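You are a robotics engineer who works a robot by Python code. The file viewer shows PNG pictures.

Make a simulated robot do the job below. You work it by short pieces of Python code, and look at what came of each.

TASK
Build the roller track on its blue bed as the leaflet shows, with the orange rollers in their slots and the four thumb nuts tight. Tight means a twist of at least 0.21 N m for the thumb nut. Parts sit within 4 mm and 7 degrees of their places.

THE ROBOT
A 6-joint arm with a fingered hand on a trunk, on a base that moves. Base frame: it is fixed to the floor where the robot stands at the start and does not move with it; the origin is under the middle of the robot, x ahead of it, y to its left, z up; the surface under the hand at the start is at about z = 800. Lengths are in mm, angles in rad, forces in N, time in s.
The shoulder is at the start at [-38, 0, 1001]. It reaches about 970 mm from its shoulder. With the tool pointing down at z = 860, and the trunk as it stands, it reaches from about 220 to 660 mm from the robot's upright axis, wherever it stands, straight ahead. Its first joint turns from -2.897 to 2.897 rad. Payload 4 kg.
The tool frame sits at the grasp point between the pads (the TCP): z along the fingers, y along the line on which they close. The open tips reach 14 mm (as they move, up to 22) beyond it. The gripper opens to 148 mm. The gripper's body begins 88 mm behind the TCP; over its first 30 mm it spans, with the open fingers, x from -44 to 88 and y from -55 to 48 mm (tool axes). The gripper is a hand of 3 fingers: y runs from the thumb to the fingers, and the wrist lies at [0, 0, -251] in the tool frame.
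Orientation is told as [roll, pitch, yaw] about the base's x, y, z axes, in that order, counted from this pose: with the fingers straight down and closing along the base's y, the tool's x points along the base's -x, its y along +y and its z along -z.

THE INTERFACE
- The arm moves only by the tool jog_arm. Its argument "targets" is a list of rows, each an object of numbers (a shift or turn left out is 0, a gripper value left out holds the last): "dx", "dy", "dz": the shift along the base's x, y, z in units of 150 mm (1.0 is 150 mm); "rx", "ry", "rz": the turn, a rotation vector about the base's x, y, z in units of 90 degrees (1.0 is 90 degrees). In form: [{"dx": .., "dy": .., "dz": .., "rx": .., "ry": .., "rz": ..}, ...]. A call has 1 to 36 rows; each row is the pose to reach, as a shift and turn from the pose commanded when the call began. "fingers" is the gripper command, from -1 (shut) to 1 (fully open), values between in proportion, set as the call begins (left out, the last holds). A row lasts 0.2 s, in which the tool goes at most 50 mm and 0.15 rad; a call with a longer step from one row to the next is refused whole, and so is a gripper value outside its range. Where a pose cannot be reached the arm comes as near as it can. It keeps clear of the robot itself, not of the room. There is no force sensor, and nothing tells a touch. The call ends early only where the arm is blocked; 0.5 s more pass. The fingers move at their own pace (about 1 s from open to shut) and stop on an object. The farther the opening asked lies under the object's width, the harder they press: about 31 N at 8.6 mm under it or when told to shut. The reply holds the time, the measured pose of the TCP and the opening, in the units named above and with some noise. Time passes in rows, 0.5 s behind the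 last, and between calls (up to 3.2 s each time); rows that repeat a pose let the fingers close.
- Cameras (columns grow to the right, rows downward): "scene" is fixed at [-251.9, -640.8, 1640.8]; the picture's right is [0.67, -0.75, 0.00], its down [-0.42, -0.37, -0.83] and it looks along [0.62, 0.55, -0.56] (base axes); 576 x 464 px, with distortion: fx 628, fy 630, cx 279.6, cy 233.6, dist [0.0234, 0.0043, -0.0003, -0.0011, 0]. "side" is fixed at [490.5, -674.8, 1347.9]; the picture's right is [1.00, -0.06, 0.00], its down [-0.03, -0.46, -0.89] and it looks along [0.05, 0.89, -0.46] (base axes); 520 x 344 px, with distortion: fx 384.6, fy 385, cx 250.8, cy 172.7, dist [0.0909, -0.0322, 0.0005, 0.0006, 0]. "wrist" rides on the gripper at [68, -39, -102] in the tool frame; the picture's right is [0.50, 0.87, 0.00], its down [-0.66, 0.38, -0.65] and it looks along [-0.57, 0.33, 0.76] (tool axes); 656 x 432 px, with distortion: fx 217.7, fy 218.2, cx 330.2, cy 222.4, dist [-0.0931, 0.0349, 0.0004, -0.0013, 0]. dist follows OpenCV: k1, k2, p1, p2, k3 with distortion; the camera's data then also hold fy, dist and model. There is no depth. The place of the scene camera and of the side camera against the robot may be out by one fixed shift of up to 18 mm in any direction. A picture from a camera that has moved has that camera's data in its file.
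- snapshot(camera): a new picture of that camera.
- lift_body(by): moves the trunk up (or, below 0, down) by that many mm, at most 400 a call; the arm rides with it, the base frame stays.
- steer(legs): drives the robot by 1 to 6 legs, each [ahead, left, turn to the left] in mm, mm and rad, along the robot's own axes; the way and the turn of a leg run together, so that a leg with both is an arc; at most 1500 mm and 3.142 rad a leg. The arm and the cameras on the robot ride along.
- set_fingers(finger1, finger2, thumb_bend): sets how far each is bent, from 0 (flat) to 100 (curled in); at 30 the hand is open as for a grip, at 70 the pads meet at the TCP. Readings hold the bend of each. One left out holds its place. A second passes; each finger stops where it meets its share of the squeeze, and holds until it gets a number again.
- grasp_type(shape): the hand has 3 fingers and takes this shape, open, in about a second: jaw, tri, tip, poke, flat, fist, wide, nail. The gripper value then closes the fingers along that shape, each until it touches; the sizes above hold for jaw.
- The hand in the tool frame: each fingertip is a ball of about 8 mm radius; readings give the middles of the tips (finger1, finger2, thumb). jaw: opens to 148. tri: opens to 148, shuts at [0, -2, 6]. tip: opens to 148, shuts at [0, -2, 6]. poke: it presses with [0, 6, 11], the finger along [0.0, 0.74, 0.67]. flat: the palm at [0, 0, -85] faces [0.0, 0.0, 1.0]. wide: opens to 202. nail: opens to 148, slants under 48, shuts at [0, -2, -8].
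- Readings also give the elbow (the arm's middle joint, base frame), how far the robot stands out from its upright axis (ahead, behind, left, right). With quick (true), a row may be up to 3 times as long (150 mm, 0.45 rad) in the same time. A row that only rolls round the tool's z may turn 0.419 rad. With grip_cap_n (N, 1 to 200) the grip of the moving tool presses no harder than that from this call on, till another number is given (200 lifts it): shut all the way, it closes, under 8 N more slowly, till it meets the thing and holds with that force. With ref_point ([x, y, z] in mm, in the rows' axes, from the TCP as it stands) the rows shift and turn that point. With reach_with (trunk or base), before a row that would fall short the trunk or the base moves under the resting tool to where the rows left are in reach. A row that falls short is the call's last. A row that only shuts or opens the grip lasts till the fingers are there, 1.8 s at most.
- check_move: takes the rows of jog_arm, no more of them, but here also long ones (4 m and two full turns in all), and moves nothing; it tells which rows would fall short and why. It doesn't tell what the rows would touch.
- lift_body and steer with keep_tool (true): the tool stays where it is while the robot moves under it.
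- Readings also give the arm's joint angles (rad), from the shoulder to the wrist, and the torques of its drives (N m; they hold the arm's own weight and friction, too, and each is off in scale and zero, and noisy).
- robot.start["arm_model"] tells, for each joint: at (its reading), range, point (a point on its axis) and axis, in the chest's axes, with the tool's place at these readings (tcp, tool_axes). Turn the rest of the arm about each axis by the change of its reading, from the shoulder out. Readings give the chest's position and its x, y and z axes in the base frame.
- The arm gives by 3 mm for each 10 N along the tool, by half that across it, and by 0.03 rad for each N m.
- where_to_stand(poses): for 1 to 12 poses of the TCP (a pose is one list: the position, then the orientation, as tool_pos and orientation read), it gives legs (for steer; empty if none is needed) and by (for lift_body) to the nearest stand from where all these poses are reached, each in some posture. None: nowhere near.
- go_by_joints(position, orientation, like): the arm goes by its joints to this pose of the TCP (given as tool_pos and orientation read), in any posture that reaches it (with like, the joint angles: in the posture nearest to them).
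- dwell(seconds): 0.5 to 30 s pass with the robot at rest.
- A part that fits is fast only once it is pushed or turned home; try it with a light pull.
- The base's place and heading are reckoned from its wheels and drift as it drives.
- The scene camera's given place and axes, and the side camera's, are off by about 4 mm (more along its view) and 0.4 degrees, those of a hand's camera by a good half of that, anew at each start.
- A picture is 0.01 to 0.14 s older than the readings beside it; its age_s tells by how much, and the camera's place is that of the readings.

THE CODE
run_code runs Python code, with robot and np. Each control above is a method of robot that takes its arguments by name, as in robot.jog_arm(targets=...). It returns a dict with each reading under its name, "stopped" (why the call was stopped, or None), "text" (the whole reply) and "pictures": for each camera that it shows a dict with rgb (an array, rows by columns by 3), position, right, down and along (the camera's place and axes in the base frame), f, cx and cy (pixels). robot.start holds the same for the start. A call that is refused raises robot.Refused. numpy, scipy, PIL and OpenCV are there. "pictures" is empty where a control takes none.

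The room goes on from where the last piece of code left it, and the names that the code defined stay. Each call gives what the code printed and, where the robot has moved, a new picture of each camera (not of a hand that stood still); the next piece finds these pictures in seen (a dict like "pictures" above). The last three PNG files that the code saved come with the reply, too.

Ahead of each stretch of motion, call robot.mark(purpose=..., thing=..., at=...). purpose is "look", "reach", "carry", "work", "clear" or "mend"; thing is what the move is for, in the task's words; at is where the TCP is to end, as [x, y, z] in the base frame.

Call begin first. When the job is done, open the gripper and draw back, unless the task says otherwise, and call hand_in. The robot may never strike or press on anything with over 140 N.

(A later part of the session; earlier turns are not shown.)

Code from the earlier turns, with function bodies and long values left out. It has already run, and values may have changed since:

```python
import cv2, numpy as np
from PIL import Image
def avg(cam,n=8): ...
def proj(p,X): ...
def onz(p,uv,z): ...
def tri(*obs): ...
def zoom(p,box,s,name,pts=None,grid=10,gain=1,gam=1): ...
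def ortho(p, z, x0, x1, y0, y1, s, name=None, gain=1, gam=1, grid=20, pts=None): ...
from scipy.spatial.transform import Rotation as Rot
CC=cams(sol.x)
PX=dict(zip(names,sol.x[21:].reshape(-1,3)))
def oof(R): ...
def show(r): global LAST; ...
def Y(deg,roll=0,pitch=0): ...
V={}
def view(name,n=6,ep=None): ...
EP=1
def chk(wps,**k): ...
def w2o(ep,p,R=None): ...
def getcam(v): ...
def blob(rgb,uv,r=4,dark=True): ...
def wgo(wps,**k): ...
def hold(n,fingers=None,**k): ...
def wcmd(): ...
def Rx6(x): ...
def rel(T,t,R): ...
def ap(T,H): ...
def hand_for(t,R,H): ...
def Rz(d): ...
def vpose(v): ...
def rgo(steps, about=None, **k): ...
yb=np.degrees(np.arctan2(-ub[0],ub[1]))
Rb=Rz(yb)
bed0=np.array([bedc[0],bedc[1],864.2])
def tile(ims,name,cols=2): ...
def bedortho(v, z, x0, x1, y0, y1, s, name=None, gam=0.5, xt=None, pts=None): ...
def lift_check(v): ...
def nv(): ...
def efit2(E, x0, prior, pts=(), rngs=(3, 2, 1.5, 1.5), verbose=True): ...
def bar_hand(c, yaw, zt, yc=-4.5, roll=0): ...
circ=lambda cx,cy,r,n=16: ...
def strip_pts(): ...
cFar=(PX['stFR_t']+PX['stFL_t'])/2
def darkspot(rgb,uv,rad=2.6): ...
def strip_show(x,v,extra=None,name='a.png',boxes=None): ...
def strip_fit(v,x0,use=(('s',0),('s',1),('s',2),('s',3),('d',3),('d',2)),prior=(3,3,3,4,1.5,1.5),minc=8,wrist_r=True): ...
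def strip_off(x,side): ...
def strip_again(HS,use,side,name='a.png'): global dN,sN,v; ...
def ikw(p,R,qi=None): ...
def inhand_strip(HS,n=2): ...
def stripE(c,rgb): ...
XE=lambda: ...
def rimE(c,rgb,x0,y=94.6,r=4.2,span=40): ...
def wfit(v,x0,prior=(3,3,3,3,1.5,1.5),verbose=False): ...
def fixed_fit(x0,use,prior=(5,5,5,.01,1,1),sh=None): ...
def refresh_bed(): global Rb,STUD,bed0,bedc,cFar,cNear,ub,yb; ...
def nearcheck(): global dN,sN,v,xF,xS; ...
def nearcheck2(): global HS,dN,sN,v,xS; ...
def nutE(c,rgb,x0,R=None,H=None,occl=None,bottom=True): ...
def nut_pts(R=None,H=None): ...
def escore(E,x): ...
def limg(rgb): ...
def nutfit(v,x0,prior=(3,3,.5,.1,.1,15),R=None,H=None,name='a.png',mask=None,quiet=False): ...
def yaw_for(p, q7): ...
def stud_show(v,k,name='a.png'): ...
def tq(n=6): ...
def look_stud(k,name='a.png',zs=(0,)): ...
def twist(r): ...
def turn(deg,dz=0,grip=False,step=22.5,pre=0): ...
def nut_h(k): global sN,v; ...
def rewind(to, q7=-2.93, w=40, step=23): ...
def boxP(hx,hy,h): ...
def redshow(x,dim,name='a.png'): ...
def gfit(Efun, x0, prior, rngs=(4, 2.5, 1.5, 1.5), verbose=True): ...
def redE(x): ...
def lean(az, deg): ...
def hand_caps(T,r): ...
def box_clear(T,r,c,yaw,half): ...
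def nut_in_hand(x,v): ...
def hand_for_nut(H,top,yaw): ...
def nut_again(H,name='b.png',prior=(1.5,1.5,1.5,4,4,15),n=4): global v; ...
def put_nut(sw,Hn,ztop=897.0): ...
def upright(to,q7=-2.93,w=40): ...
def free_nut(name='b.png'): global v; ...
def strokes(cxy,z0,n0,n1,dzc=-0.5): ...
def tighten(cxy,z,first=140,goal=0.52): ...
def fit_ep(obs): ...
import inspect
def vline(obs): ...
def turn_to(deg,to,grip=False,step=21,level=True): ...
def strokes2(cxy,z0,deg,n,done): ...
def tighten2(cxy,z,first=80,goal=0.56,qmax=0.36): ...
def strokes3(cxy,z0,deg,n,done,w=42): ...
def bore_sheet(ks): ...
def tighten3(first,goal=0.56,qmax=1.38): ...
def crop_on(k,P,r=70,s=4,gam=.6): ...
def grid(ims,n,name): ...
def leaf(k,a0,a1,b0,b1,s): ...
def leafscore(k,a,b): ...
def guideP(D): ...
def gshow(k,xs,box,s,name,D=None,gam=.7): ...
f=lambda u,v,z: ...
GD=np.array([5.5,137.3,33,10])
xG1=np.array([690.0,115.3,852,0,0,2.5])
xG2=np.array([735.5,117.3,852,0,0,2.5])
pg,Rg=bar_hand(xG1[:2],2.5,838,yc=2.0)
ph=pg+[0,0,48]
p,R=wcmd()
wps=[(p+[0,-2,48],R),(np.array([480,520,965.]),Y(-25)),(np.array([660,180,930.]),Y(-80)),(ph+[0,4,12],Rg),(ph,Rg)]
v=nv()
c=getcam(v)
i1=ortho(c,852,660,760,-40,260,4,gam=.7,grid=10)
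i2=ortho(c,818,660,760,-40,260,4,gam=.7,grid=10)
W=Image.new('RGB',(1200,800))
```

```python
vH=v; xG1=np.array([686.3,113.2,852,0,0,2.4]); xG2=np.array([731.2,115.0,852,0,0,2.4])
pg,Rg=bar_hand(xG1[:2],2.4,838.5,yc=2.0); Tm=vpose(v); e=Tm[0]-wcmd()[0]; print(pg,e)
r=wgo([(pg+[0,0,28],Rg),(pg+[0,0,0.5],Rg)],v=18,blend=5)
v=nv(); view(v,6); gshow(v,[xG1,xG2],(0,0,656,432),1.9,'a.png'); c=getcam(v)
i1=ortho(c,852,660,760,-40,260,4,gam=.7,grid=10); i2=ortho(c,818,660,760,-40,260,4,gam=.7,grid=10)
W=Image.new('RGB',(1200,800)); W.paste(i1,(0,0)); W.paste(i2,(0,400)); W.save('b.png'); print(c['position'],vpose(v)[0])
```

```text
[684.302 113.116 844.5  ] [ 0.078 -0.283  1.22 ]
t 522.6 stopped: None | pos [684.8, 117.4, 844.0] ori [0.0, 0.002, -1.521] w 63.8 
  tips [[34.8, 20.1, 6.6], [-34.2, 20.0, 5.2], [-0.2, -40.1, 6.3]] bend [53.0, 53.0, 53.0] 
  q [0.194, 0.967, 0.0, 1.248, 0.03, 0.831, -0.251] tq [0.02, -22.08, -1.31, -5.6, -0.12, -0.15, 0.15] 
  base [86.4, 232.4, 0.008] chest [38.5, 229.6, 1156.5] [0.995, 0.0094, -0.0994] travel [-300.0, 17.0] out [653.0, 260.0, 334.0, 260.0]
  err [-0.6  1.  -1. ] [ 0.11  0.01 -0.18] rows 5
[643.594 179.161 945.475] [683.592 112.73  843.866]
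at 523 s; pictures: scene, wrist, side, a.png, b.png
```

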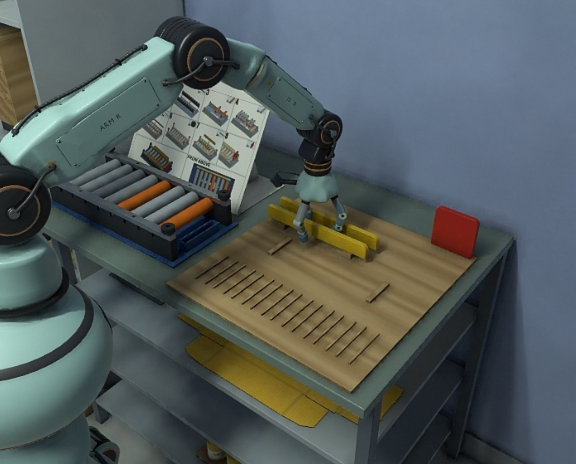

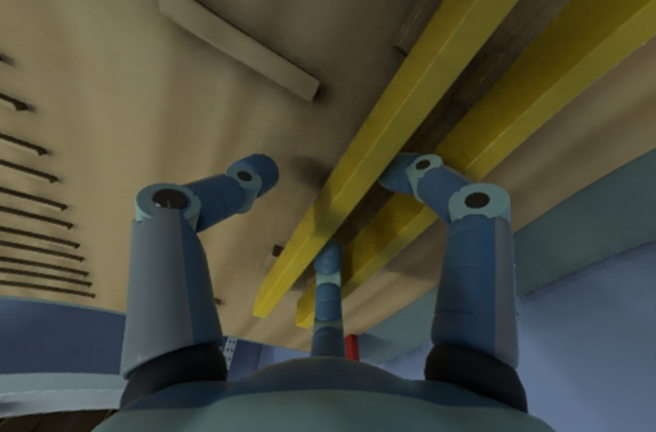

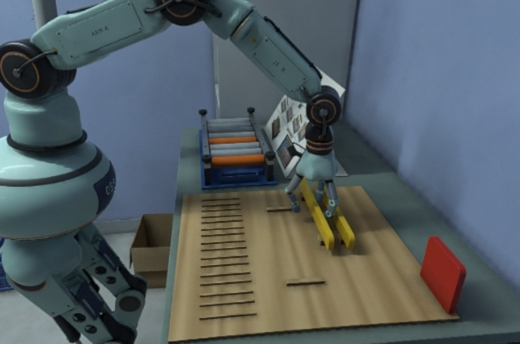

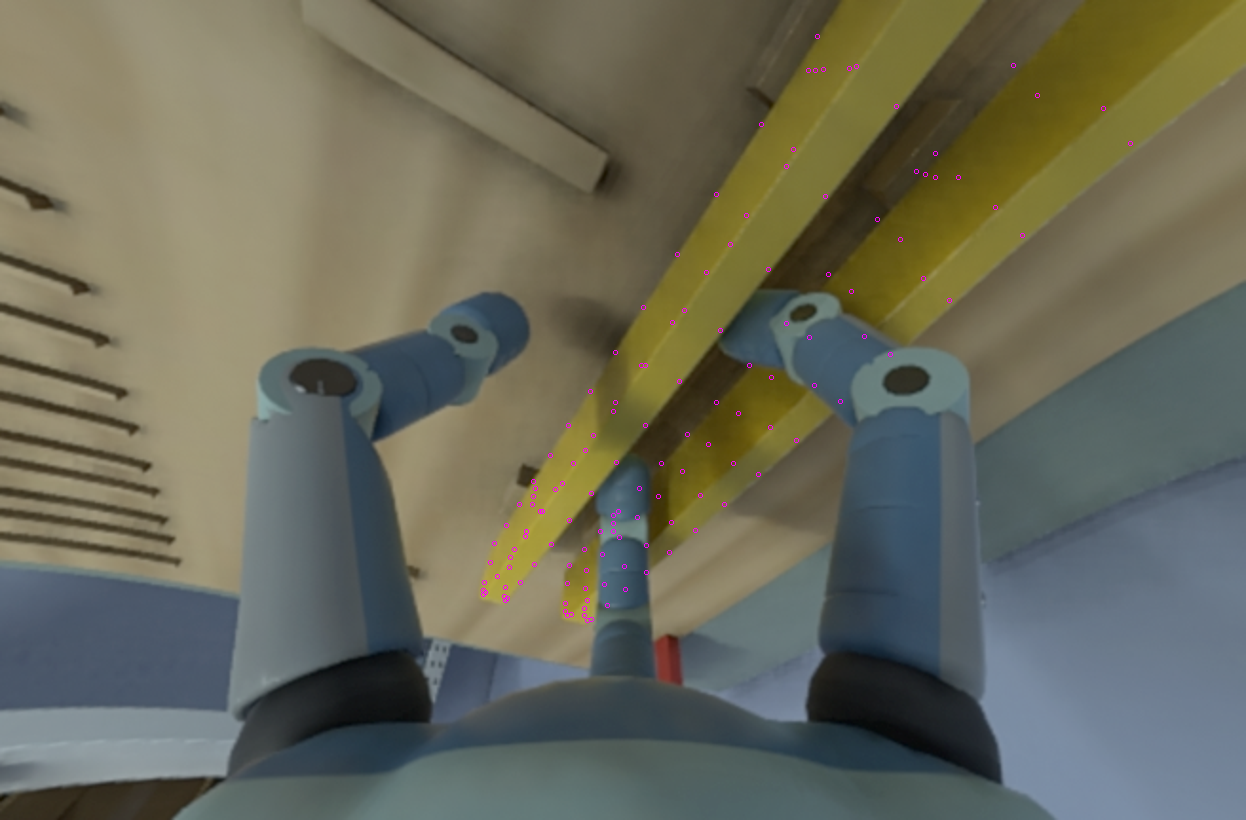

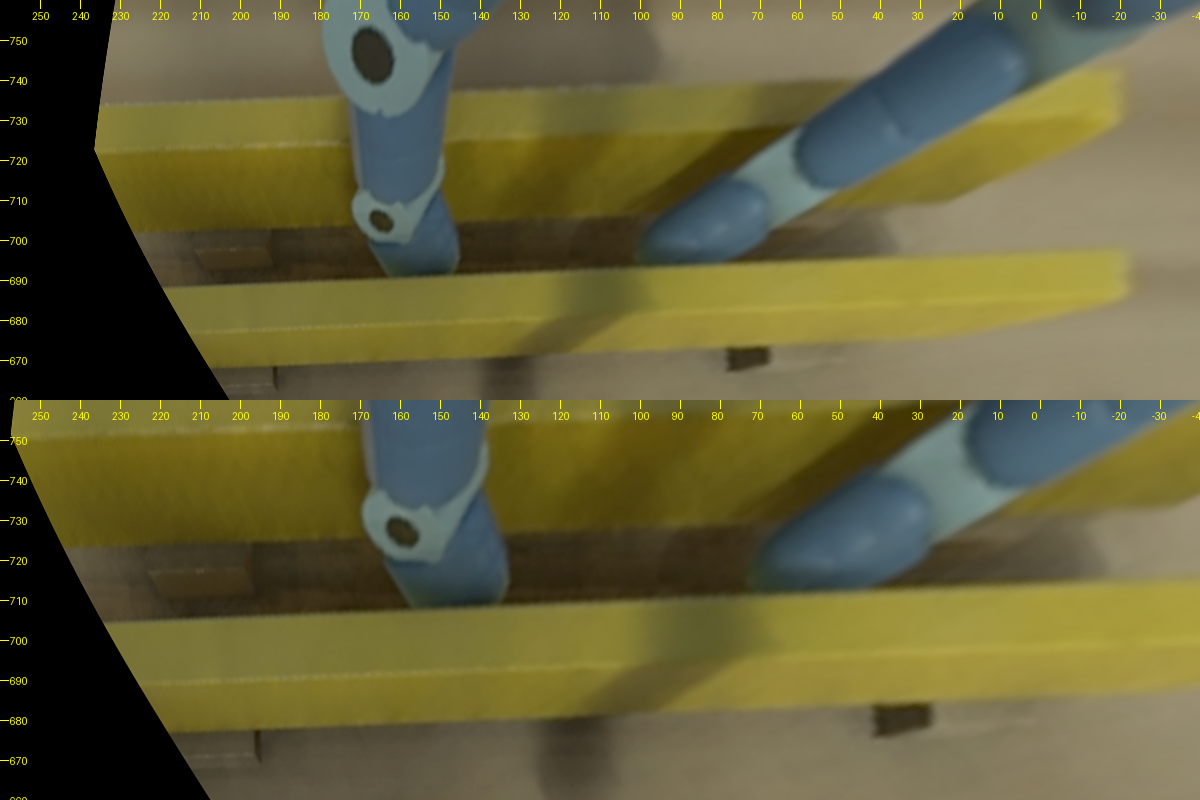

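```python
vG=v
def gedges(D,spans=((-125,-60),(-60,10),(10,60),(60,125))):
    hx,hy,h,r=D; E=[]
    for a,b in spans:
        E+=[([-hx,a,0],[-hx,b,0]),([hx,a,0],[hx,b,0]),([-hx,a,-h],[-hx,b,-h])]
    return E
def gend(c,x,D):
    # silhouette of the rounded right end as seen from camera c, in guide axes
    hx,hy,h,r=D; cl=Rx6(x).T@(c['position']-x[:3]); o=np.array([-hy+r,-r]); d=cl[1:]-o; L=np.linalg.norm(d); a=np.arctan2(d[1],d[0])+np.arccos(r/L); q=o+r*np.array([np.cos(a),np.sin(a)])
    return ([-hx*.7,q[0],q[1]],[hx*.7,q[0],q[1]])
LI={}
def li(k):
    if k not in LI: LI[k]=limg(V[k]['rgb'])
    return LI[k]
def Ef(p):
    D=[p[7],GD[1],p[8],GD[3]]; E=[]
    for k in(vH,vG):
        c=getcam(k)
        for j,x in enumerate((np.r_[p[0],p[1],p[6],0,0,p[2]],np.r_[p[3],p[4],p[6],0,0,p[5]])):
            R=Rx6(x); sp=((-125,-60),(-60,10),(10,60),(60,110)) if j==0 else ((-5,15),(60,115))
            for a,b in gedges(D,sp)+[gend(c,x,D)]: E.append((c,li(k),R@np.array(a,float)+x[:3],R@np.array(b,float)+x[:3]))
    return E
pf=gfit(Ef,[686.3,113.2,2.4,731.2,115,2.4,852,5.7,33.5],[3,3,1,3,3,1,1,1,2],rngs=(2.5,1.5,1.5))
```

```text
[685.54 114.62   2.36 729.96 117.6    2.07 854.33   6.04  30.63] sd [0.04 0.43 0.01 0.09 0.49 0.04 0.09 0.01 0.07]
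[(10, 0.5), (15, 0.1), (15, -0.0), (18, -0.0), (25, -0.2), (23, 0.1), (25, 0.0), (25, -0.0), (23, 0.2), (21, 0.0), (25, 0.1), (23, 0.3), (2, 0.2), (7, -0.2), (8, -0.3), (7, 0.2), (25, -0.0), (25, 0.0), (25, -0.0), (2, 0.1), (12, 0.1), (15, 0.3), (15, -0.2), (22, 0.1), (25, -0.0), (25, -0.3), (25, -0.1), (25, 0.0), (25, -0.0), (18, -0.4), (21, 0.1), (20, -0.0), (3, -0.1), (10, -0.3), (9, -0.2), (8, 0.3), (25, 0.3), (19, -0.0), (25, -0.2), (2, 0.1)]
at 523 s; pictures: none, as the robot has not moved
```

```python
GD=np.array([6.08,137.3,31.0,10])
def gwfit(k,x0,prior=(3,2,1.5,4,1,1),spans=((-125,-60),(-60,10),(10,60),(60,105)),extra=(),verbose=True,rngs=(4,2.5,1.5,1.5)):
    c=getcam(k); x0=np.array(x0,float)
    E=[(c,li(k),a,b) for a,b in gedges(GD,spans)+[gend(c,x0,GD)]]+list(extra)
    x=efit2(E,x0,prior,rngs=rngs,verbose=verbose); Tm=vpose(k)
    if verbose: print('  in hand',np.round(Tm[1].T@(x[:3]-Tm[0]),1))
    return x
xa=gwfit(vG,[685.9,114,853.3,0,0,2.36])
r=robot.set_fingers(finger1=62,finger2=62,thumb_bend=75); show(r); LAST=r
v=nv(); view(v,6); xb=gwfit(v,xa,prior=(4,1,1,5,1,1),rngs=(7,4,2,1.5,1.5)); gshow(v,[xb],(200,0,560,340),3,'a.png')
```

```text
pose [686.29 110.54 852.98   0.1   -0.06   2.31] sd [0.12 1.06 0.2  0.07 0.14 0.06]
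 edges [(12, 0.1), (15, 0.3), (15, -0.2), (25, 0.1), (27, -0.1), (26, -0.3), (30, 0.1), (30, -0.1), (29, 0.1), (27, -0.2), (30, 0.0), (29, 0.1), (3, -0.2)]
  in hand [-2.3  2.6 -9.1]
t 523.9 stopped: None | pos [683.0, 116.1, 846.5] ori [0.0, 0.002, -1.521] w 15.0 
  tips [[20.9, 16.3, 6.8], [-19.3, 16.9, 7.1], [-0.8, -5.4, 3.9]] bend [59.0, 60.0, 71.0] 
  q [0.194, 0.965, 0.0, 1.25, 0.03, 0.829, -0.253] tq [0.08, -21.13, -1.32, -6.37, 0.03, -0.31, 0.11] 
  base [86.4, 232.4, 0.008] chest [38.2, 229.6, 1156.5] [0.995, 0.0094, -0.0991] travel [-300.0, 17.0] out [653.0, 260.0, 334.0, 260.0]
pose [691.23 110.97 854.96   8.47   0.76   2.59] sd [0.11 0.79 0.19 0.08 0.11 0.05]
 edges [(14, 0.1), (14, 0.4), (15, 0.1), (23, -0.0), (26, -0.3), (20, -0.2), (30, 0.1), (28, -0.1), (28, 0.1), (30, -0.0), (30, 0.0), (30, 0.0), (2, 0.1)]
  in hand [-3.3  8.5 -9.5]
at 524 s; pictures: scene, wrist, side, a.png
```

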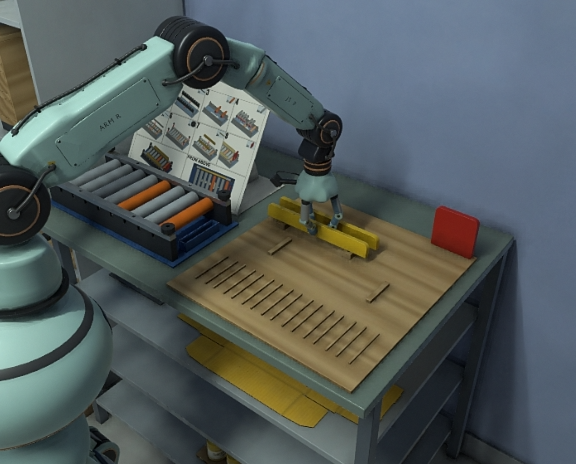

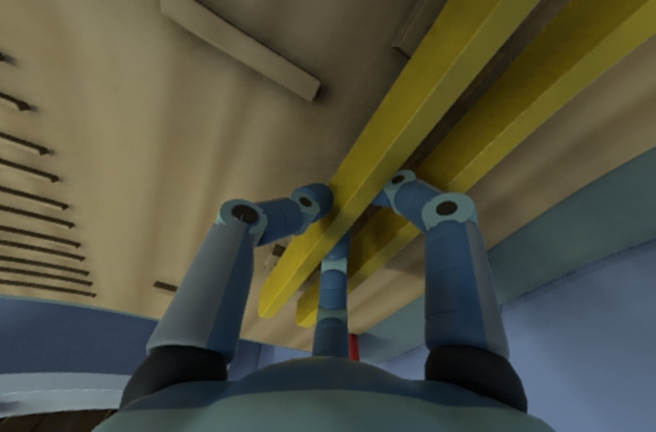

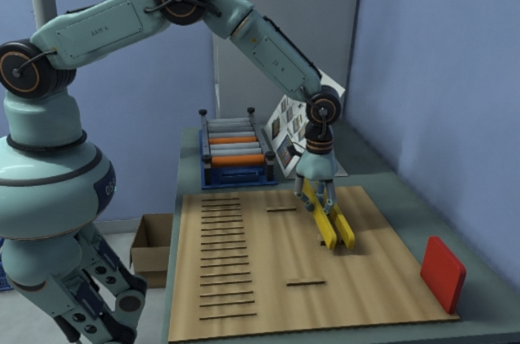

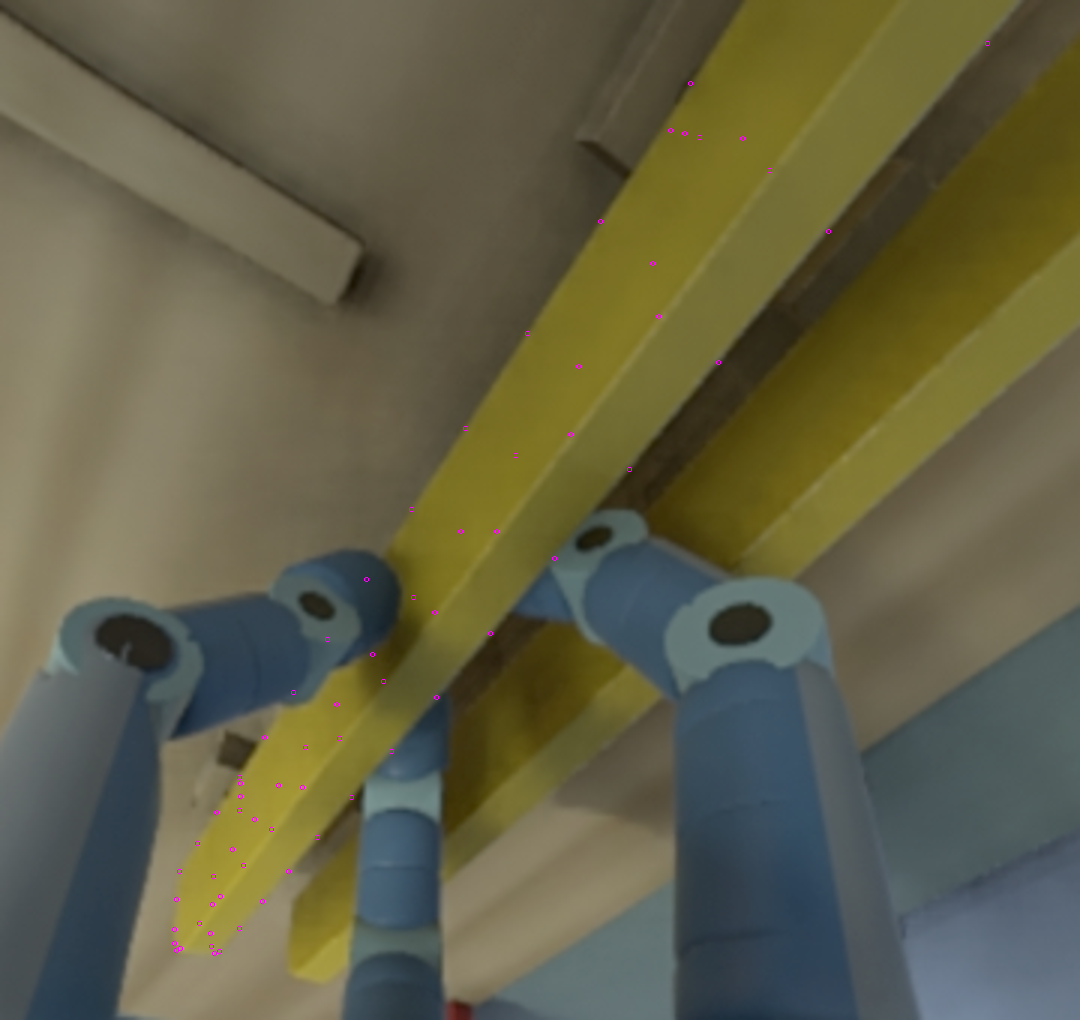

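```python
robot.mark(purpose='carry',thing='first yellow guide to the far strip',at=[float(x) for x in w2o(EP,np.r_[cFar[:2],898])])
ax=Rz(2.4)@[0,1,0]; rv=-8.2*ax
Hg=rel(vpose(v),(xb[:3],Rx6(xb))); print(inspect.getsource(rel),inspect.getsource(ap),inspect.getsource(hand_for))
r=rgo([([0,0,2],rv),([0,0,16],rv),([0,0,45],rv)],about=[686.4,113,820],v=12,w=.06,blend=3)
def x_of(T): return np.r_[T[0],Rot.from_matrix(T[1]).as_euler('yxz',degrees=True)]
v=nv(); view(v,8); xb=gwfit(v,x_of(ap(vpose(v),Hg)),prior=(4,2,2,5,3,2),rngs=(7,4,2,1.5,1.5)); gshow(v,[xb],(200,0,560,340),3,'a.png')
sN=avg('scene',10); dN=avg('side',10)
gshow('s',[xb],(250,160,390,270),8,'b.png'); gshow('d',[xb],(285,150,370,265),9,'c.png')
```

```text
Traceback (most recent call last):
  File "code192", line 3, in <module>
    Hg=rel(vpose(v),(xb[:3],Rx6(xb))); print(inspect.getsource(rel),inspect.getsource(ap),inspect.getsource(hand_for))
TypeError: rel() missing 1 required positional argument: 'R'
at 524 s; pictures: none, as the robot has not moved
```

```python
ax=Rz(2.4)@[0,1,0]; rv=-8.2*ax
Hg=rel(vpose(v),xb[:3],Rx6(xb))
r=rgo([([0,0,2],rv),([0,0,16],rv),([0,0,45],rv)],about=[686.4,113,820],v=12,w=.06,blend=3)
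def x_of(T): return np.r_[T[0],Rot.from_matrix(T[1]).as_euler('yxz',degrees=True)]
v=nv(); view(v,8); xb=gwfit(v,x_of(ap(vpose(v),Hg)),prior=(4,2,2,5,3,2),rngs=(7,4,2,1.5,1.5)); gshow(v,[xb],(200,0,560,340),3,'a.png')
sN=avg('scene',10); dN=avg('side',10)
gshow('s',[xb],(250,160,390,270),8,'b.png'); gshow('d',[xb],(285,150,370,265),9,'c.png')
```

```text
t 525.9 stopped: None | pos [681.1, 115.0, 889.8] ori [0.144, -0.004, -1.522] w 14.5 
  tips [[20.5, 18.2, 6.9], [-20.0, 18.6, 6.2], [0.2, -5.0, 5.1]] bend [60.0, 60.0, 70.0] 
  q [0.211, 0.805, 0.0, 1.452, 0.089, 0.649, -0.314] tq [0.16, -20.37, -1.34, -6.24, -0.13, -0.19, 0.16] 
  base [86.4, 232.4, 0.008] chest [38.4, 229.6, 1156.5] [0.995, 0.0094, -0.0993] travel [-300.0, 17.0] out [637.0, 260.0, 334.0, 260.0]
  err [-0.7 -1.2  0.4] [-0.23 -0.06 -0.24] rows 8
pose [688.72 104.69 899.04  -2.82  -0.71   2.66] sd [0.17 1.11 0.19 0.08 0.13 0.09]
 edges [(14, 0.1), (14, 0.1), (14, -0.6), (22, 0.1), (26, -0.3), (20, 0.3), (30, 0.1), (30, -0.0), (27, -0.2), (30, -0.1), (30, 0.1), (30, 0.1), (2, -0.1)]
  in hand [-6.4  9.  -9.1]
at 526 s; pictures: scene, wrist, side, a.png, b.png, c.png
```

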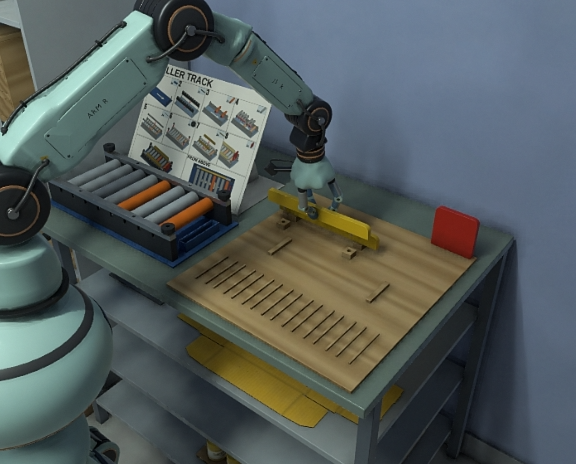

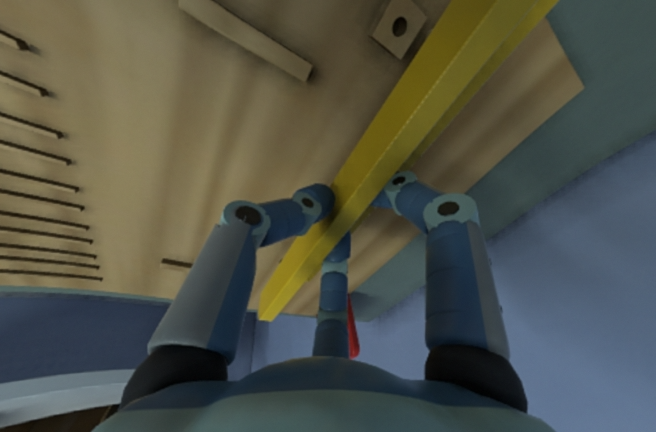

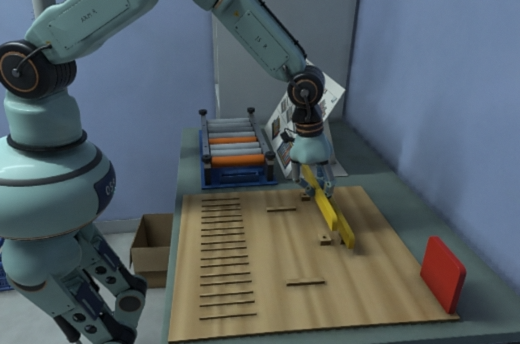

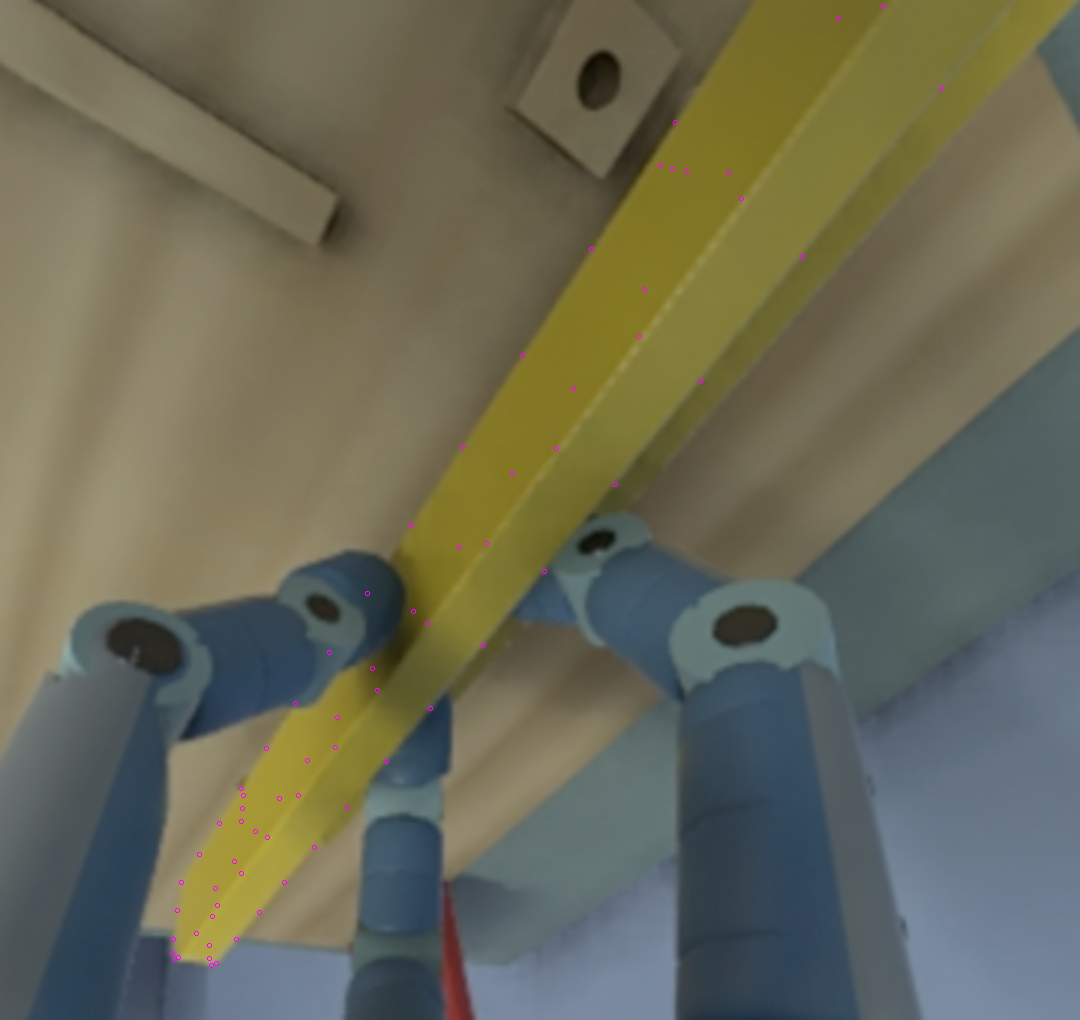

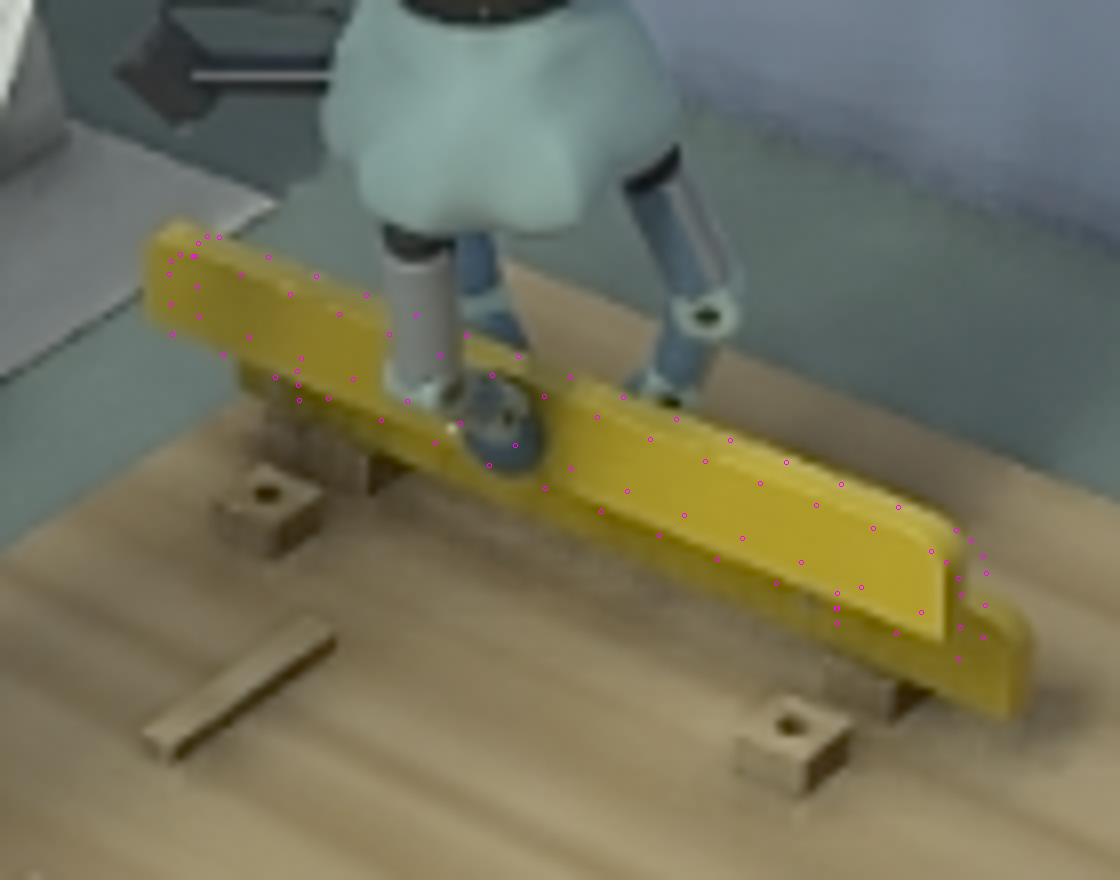

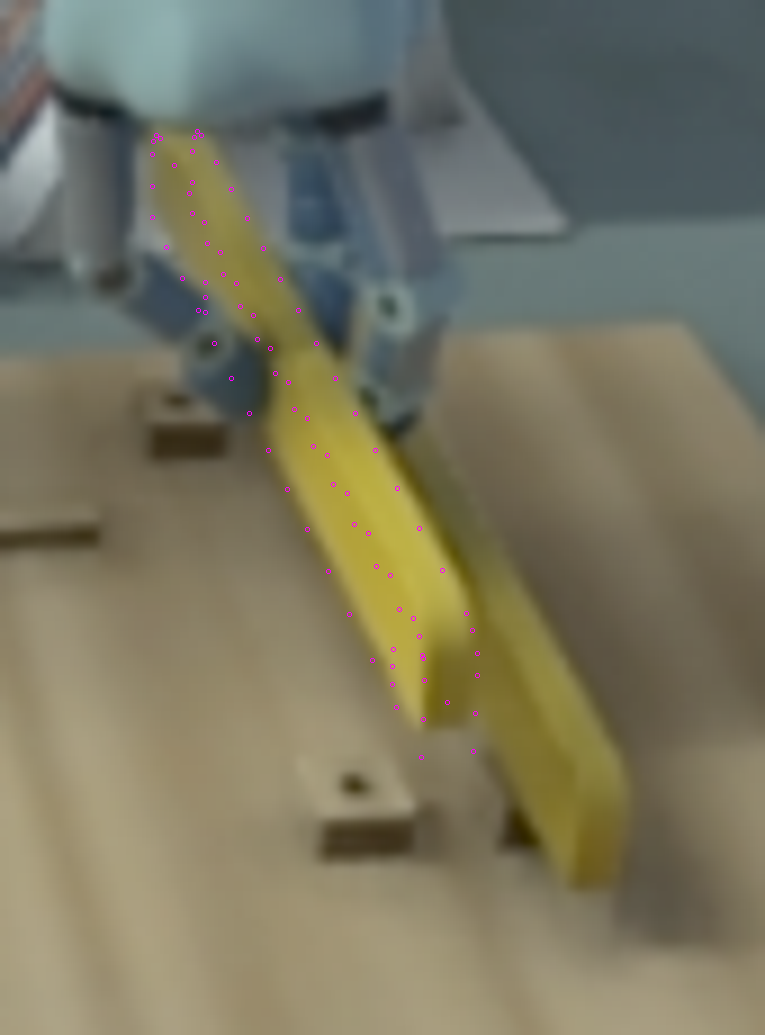

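```python
c=getcam(v); cs=getcam('s'); cd=getcam('d')
uL=blob(V[v]['rgb'],np.array([400-.5,26.5]),r=9); print(uL,[np.round(onz(c,uL,z),1) for z in(819,821,823)])
sL=blob(sN['rgb'],np.array([250+267/8-.5,160+492/8-.5]),r=2.5); sR=blob(sN['rgb'],np.array([250+792/8-.5,160+725/8-.5]),r=2.5)
dL=blob(dN['rgb'],np.array([285+177/9-.5,150+400/9-.5]),r=2); dR=blob(dN['rgb'],np.array([285+354/9-.5,150+784/9-.5]),r=2)
hL=tri((cs,sL),(cd,dL)); hR=tri((cs,sR),(cd,dR)); print(hL,hR,np.linalg.norm(hL[0]-hR[0]))
print('all3',tri((cs,sL),(cd,dL),(c,uL)))
zoom(V[v],(250,230,320,330),10,'a.png',gam=.8,grid=10)
zoom(sN,(262,180,322,220),16,'b.png',gam=.8,grid=10); zoom(sN,(325,210,385,250),16,'c.png',gam=.8,grid=10)
print(vpose(vG)[0],vpose('w143')[0] if 'w143' in V else None,v)
```

```text
[399.055  24.929] [array([681.6, 208.2, 819. ]), array([680.9, 207.8, 821. ]), array([680.3, 207.4, 823. ])]
(array([682.273, 207.675, 822.147]), [array([-0., -0.]), array([-0.,  0.])]) (array([691.711,  20.167, 821.643]), [array([-0., -0.]), array([-0.,  0.])]) 187.74593458225885
all3 (array([681.526, 207.381, 822.33 ]), [array([-0.1,  0.1]), array([-0.3,  0. ]), array([1. , 1.6])])
[683.592 112.73  843.866] [682.6   113.919 845.449] w144
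at 526 s; pictures: a.png, b.png, c.png
```

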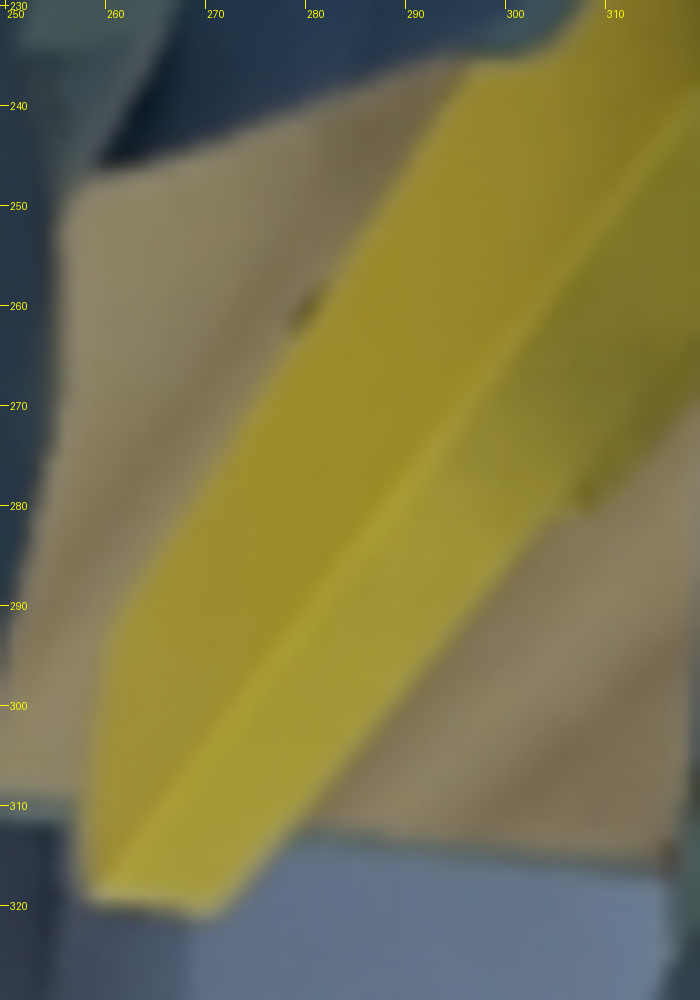

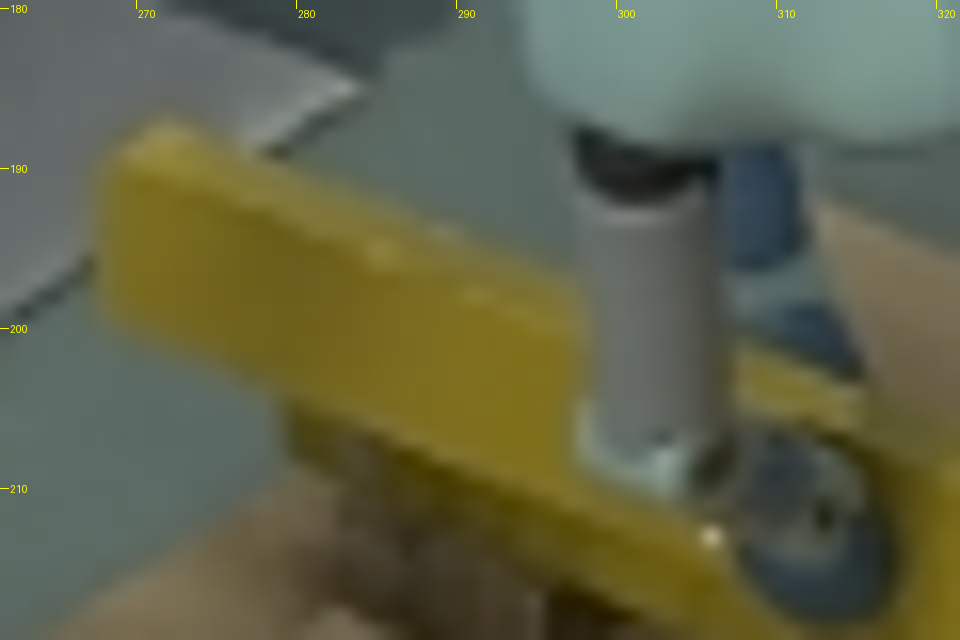

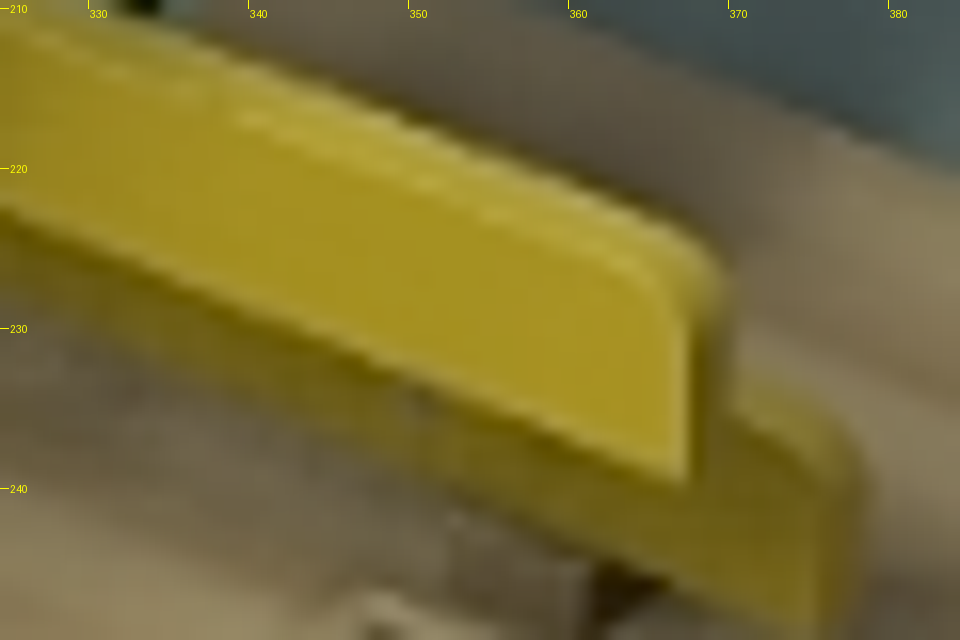

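```python
def gwfit2(k,Hg,prior=(3,.3,1.5,4,2,1),spans=((-125,-60),(-60,10),(10,60),(60,105)),verbose=True,rngs=(4,2.5,1.5,1.5),extra=()):
    c=getcam(k); Tm=vpose(k); x0=x_of(ap(Tm,Hg)); E=[(c,li(k),a,b) for a,b in gedges(GD,spans)]+list(extra)
    x=efit2(E,x0,prior,rngs=rngs,verbose=verbose); H=rel(Tm,x[:3],Rx6(x))
    if verbose: print('  in hand',np.round(H[0],1))
    return x,H
Tm=vpose(v); Hg=rel(Tm,xb[:3],Rx6(xb)); Hg[0][0]=0.3
xb,Hg=gwfit2(v,Hg)
for Lp in(8,10,12): print(Lp,proj(c,Rx6(xb)@[-3.7,-94.6,-31-Lp]+xb[:3]))
print(cFar,PX['fs_l'],PX['fs_r'])
def gpose(c,z,yaw=None): return hand_for(np.r_[c[:2],z],Rz(yb if yaw is None else yaw),Hg)
cF=(PX['fs_l']+PX['fs_r'])/2
wps=[gpose([675,130],945,3),gpose([615,230],962,4),gpose(cF+[1,-40,0],958),gpose(cF,941)]
print(chk([w2o(EP,a,b) for a,b in wps]))
r=wgo(wps,v=38,blend=30)
v=nv(); view(v,8); xb,Hg=gwfit2(v,Hg); gshow(v,[xb],(200,0,560,340),3,'a.png')
def gplumb(k,x,zs=876.3,name='b.png'):
    P=np.array([Rx6(x)@[0,y,-GD[2]-10]+x[:3] for y in(94.6,-94.6)]); B=(P-bed0)@Rb; print('pin tips in bed axes',np.round(B,1),'above strip',np.round(P[:,2]-zs,1))
    ims=[bedortho(k,zs-bed0[2],b[0]-20,b[0]+20,b[1]-20,b[1]+20,14,pts=circ(b[0],b[1],4.25)+[(b[0]+a,b[1]+t) for a in(-9,9) for t in range(-18,19,4)]) for b in B]; tile(ims,name); return B
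B=gplumb(v,xb)
```

```text
pose [688.52 111.38 898.76  -2.79  -0.48   2.78] sd [0.14 0.3  0.21 0.08 0.15 0.09]
 edges [(15, 0.1), (15, 0.0), (15, -0.6), (23, 0.1), (26, -0.2), (20, 0.3), (30, 0.1), (30, 0.0), (29, -0.0), (28, -0.1), (30, 0.1), (29, 0.1)]
  in hand [ 0.3  9.1 -8.8]
8 [279.853 261.075]
10 [280.01 259.37]
12 [280.165 257.689]
[583.816 524.894 889.566] [576.649 618.699 875.957] [590.998 430.888 876.035]
every row is in reach
t 529.3 stopped: None | pos [570.4, 525.0, 930.5] ori [0.095, 0.001, -1.498] w 14.1 
  tips [[20.5, 17.4, 6.9], [-20.0, 18.6, 6.2], [0.2, -5.0, 5.1]] bend [60.0, 60.0, 70.0] 
  q [-0.543, 0.682, 0.0, 1.583, -0.141, 0.709, 0.578] tq [-0.82, -19.57, -1.31, -5.76, -0.1, -0.28, 0.1] 
  base [86.4, 232.4, 0.008] chest [38.4, 229.8, 1156.5] [0.995, 0.0094, -0.0992] travel [-300.0, 17.0] out [533.0, 260.0, 380.0, 260.0]
  err [-1.8 -1.  -0.9] [-0.16 -0.15 -0.25] rows 15
pose [581.97 523.6  938.91  -0.97  -0.42   4.04] sd [0.14 0.3  0.24 0.08 0.16 0.09]
 edges [(15, -0.4), (15, 0.4), (15, 0.5), (27, 0.1), (28, -0.1), (20, -0.2), (30, 0.1), (30, 0.5), (29, -0.2), (28, 0.0), (30, -0.1), (30, -0.0)]
  in hand [ 0.3  9.1 -8.1]
pin tips in bed axes [[ 89.5  93.2  33. ]
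 [ 88.5 -96.   34.4]] above strip [20.9 22.3]
at 529 s; pictures: scene, wrist, side, a.png, b.png
```

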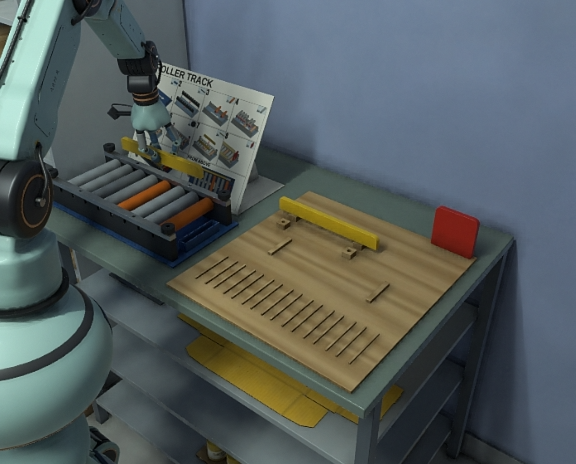

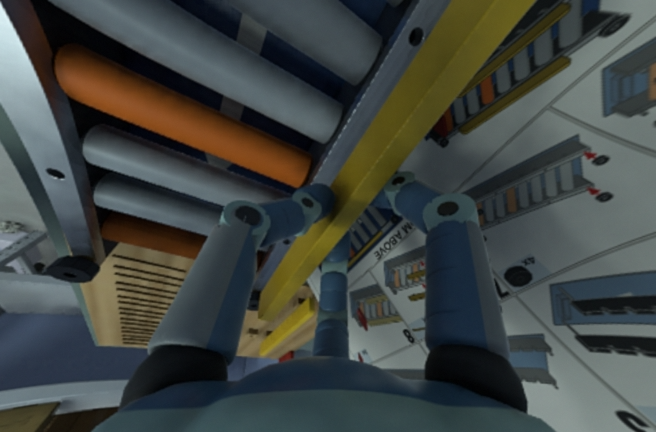

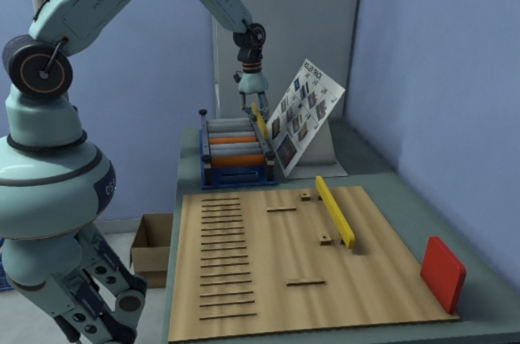

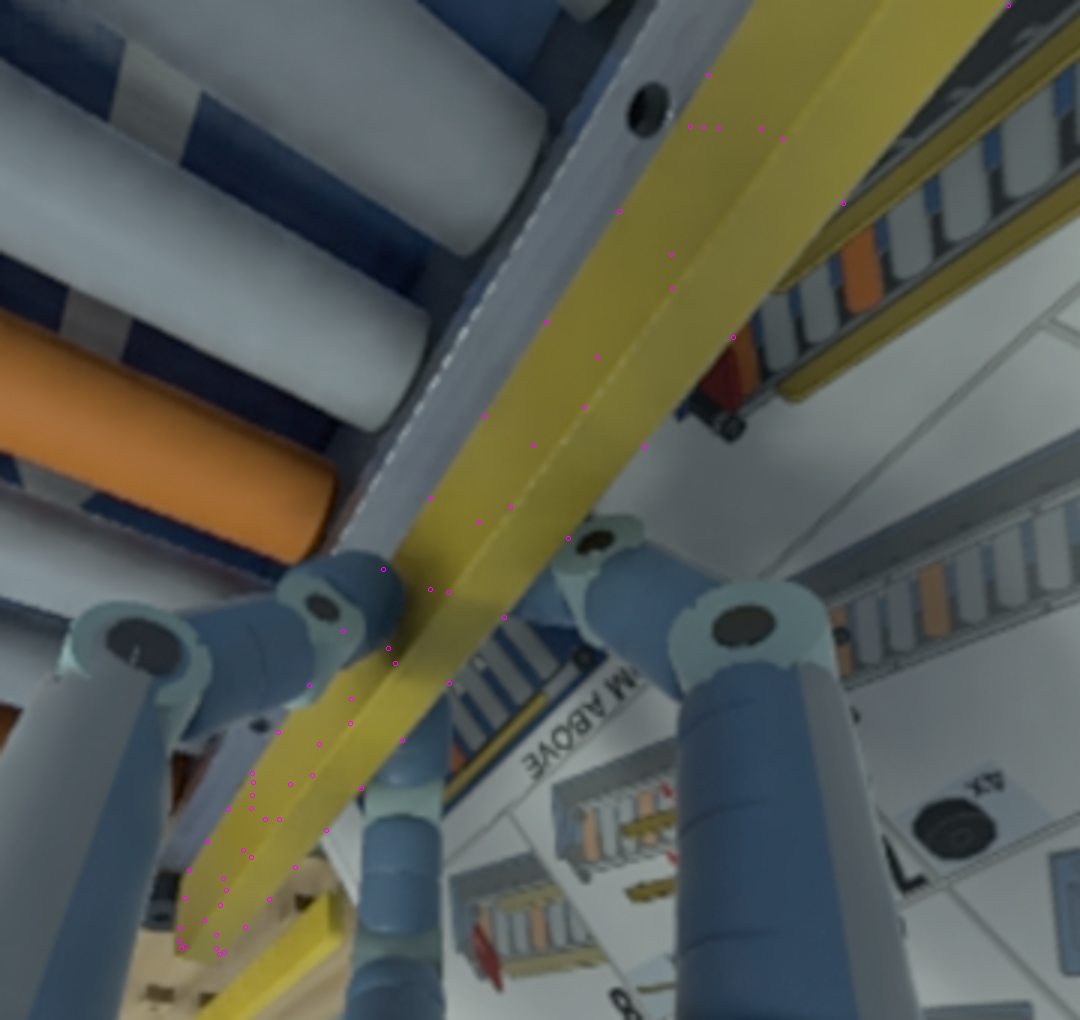

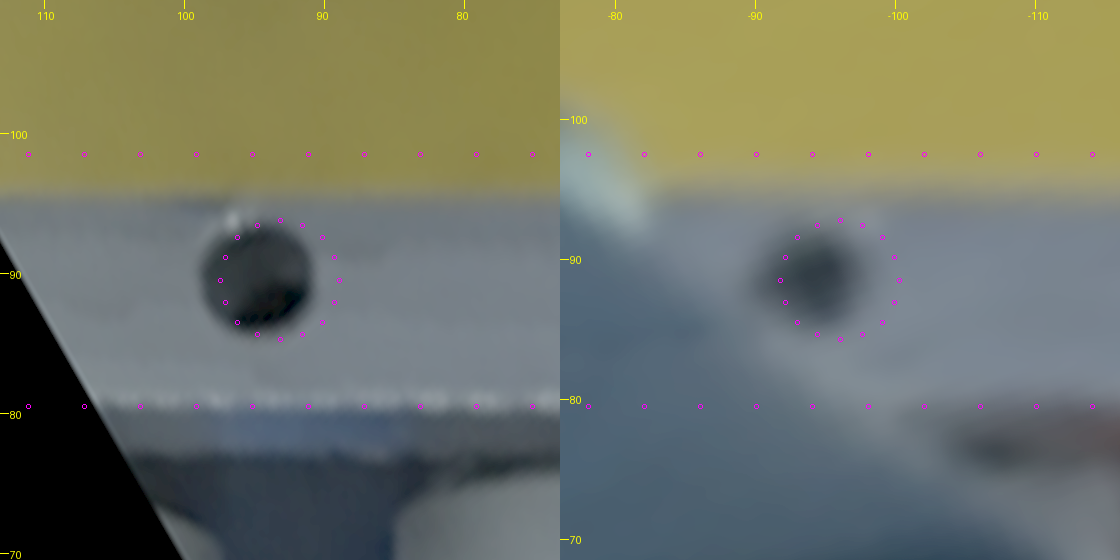

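```python
sN=avg('scene',12); dN=avg('side',12)
def sends(rgb,x0,spans=((-120,-50),(60,120))):
    cs=getcam('s'); L=limg(rgb); hx,hy,h,r=GD
    E=[(cs,L,[-hx,hy,-11],[-hx,hy,-29]),(cs,L,[-hx,-hy,-11],[-hx,-hy,-29])]
    for a,b in spans: E+=[(cs,L,[-hx,a,-h],[-hx,b,-h]),(cs,L,[hx,a,0],[hx,b,0])]
    return efit2(E,x0,(.05,5,3,.05,1,.05),rngs=(3,2,1.5))
print('start'); xs0=sends(CC['s']['rgb'],np.array([687,113.9,853,0,0,2.7]))
print('now'); xs1=sends(sN['rgb'],xb+[0.5,0,0,0,0,0]); print((xs1[:3]-bed0)@Rb)
cs=getcam('s')
for k in('fs_l','fs_r'):
    u=blob(sN['rgb'],proj(cs,PX[k]),r=2); print(k,(onz(cs,u,876.3)-bed0)@Rb)
gshow('s',[xs1],(110,120,230,200),9,'a.png'); gshow('d',[xb],(235,85,295,165),12,'b.png')
```

```text
start
pose [687.   121.54 853.88  -0.    -0.04   2.7 ] sd [0.05 0.92 0.26 0.05 0.16 0.05]
 edges [(2, 0.1), (1, -1.0), (7, -0.8), (9, 0.0), (3, -0.7), (7, 0.0)]
now
pose [582.47 526.03 939.68  -0.97  -0.98   4.05] sd [0.05 0.98 0.31 0.05 0.19 0.05]
 edges [(2, -0.1), (2, -0.4), (7, -0.7), (7, 0.2), (4, -0.1), (4, 0.2)]
[89.02   1.268 75.479]
fs_l [90.117 94.792 12.1  ]
fs_r [ 88.824 -93.926  12.1  ]
at 529 s; pictures: a.png, b.png
```

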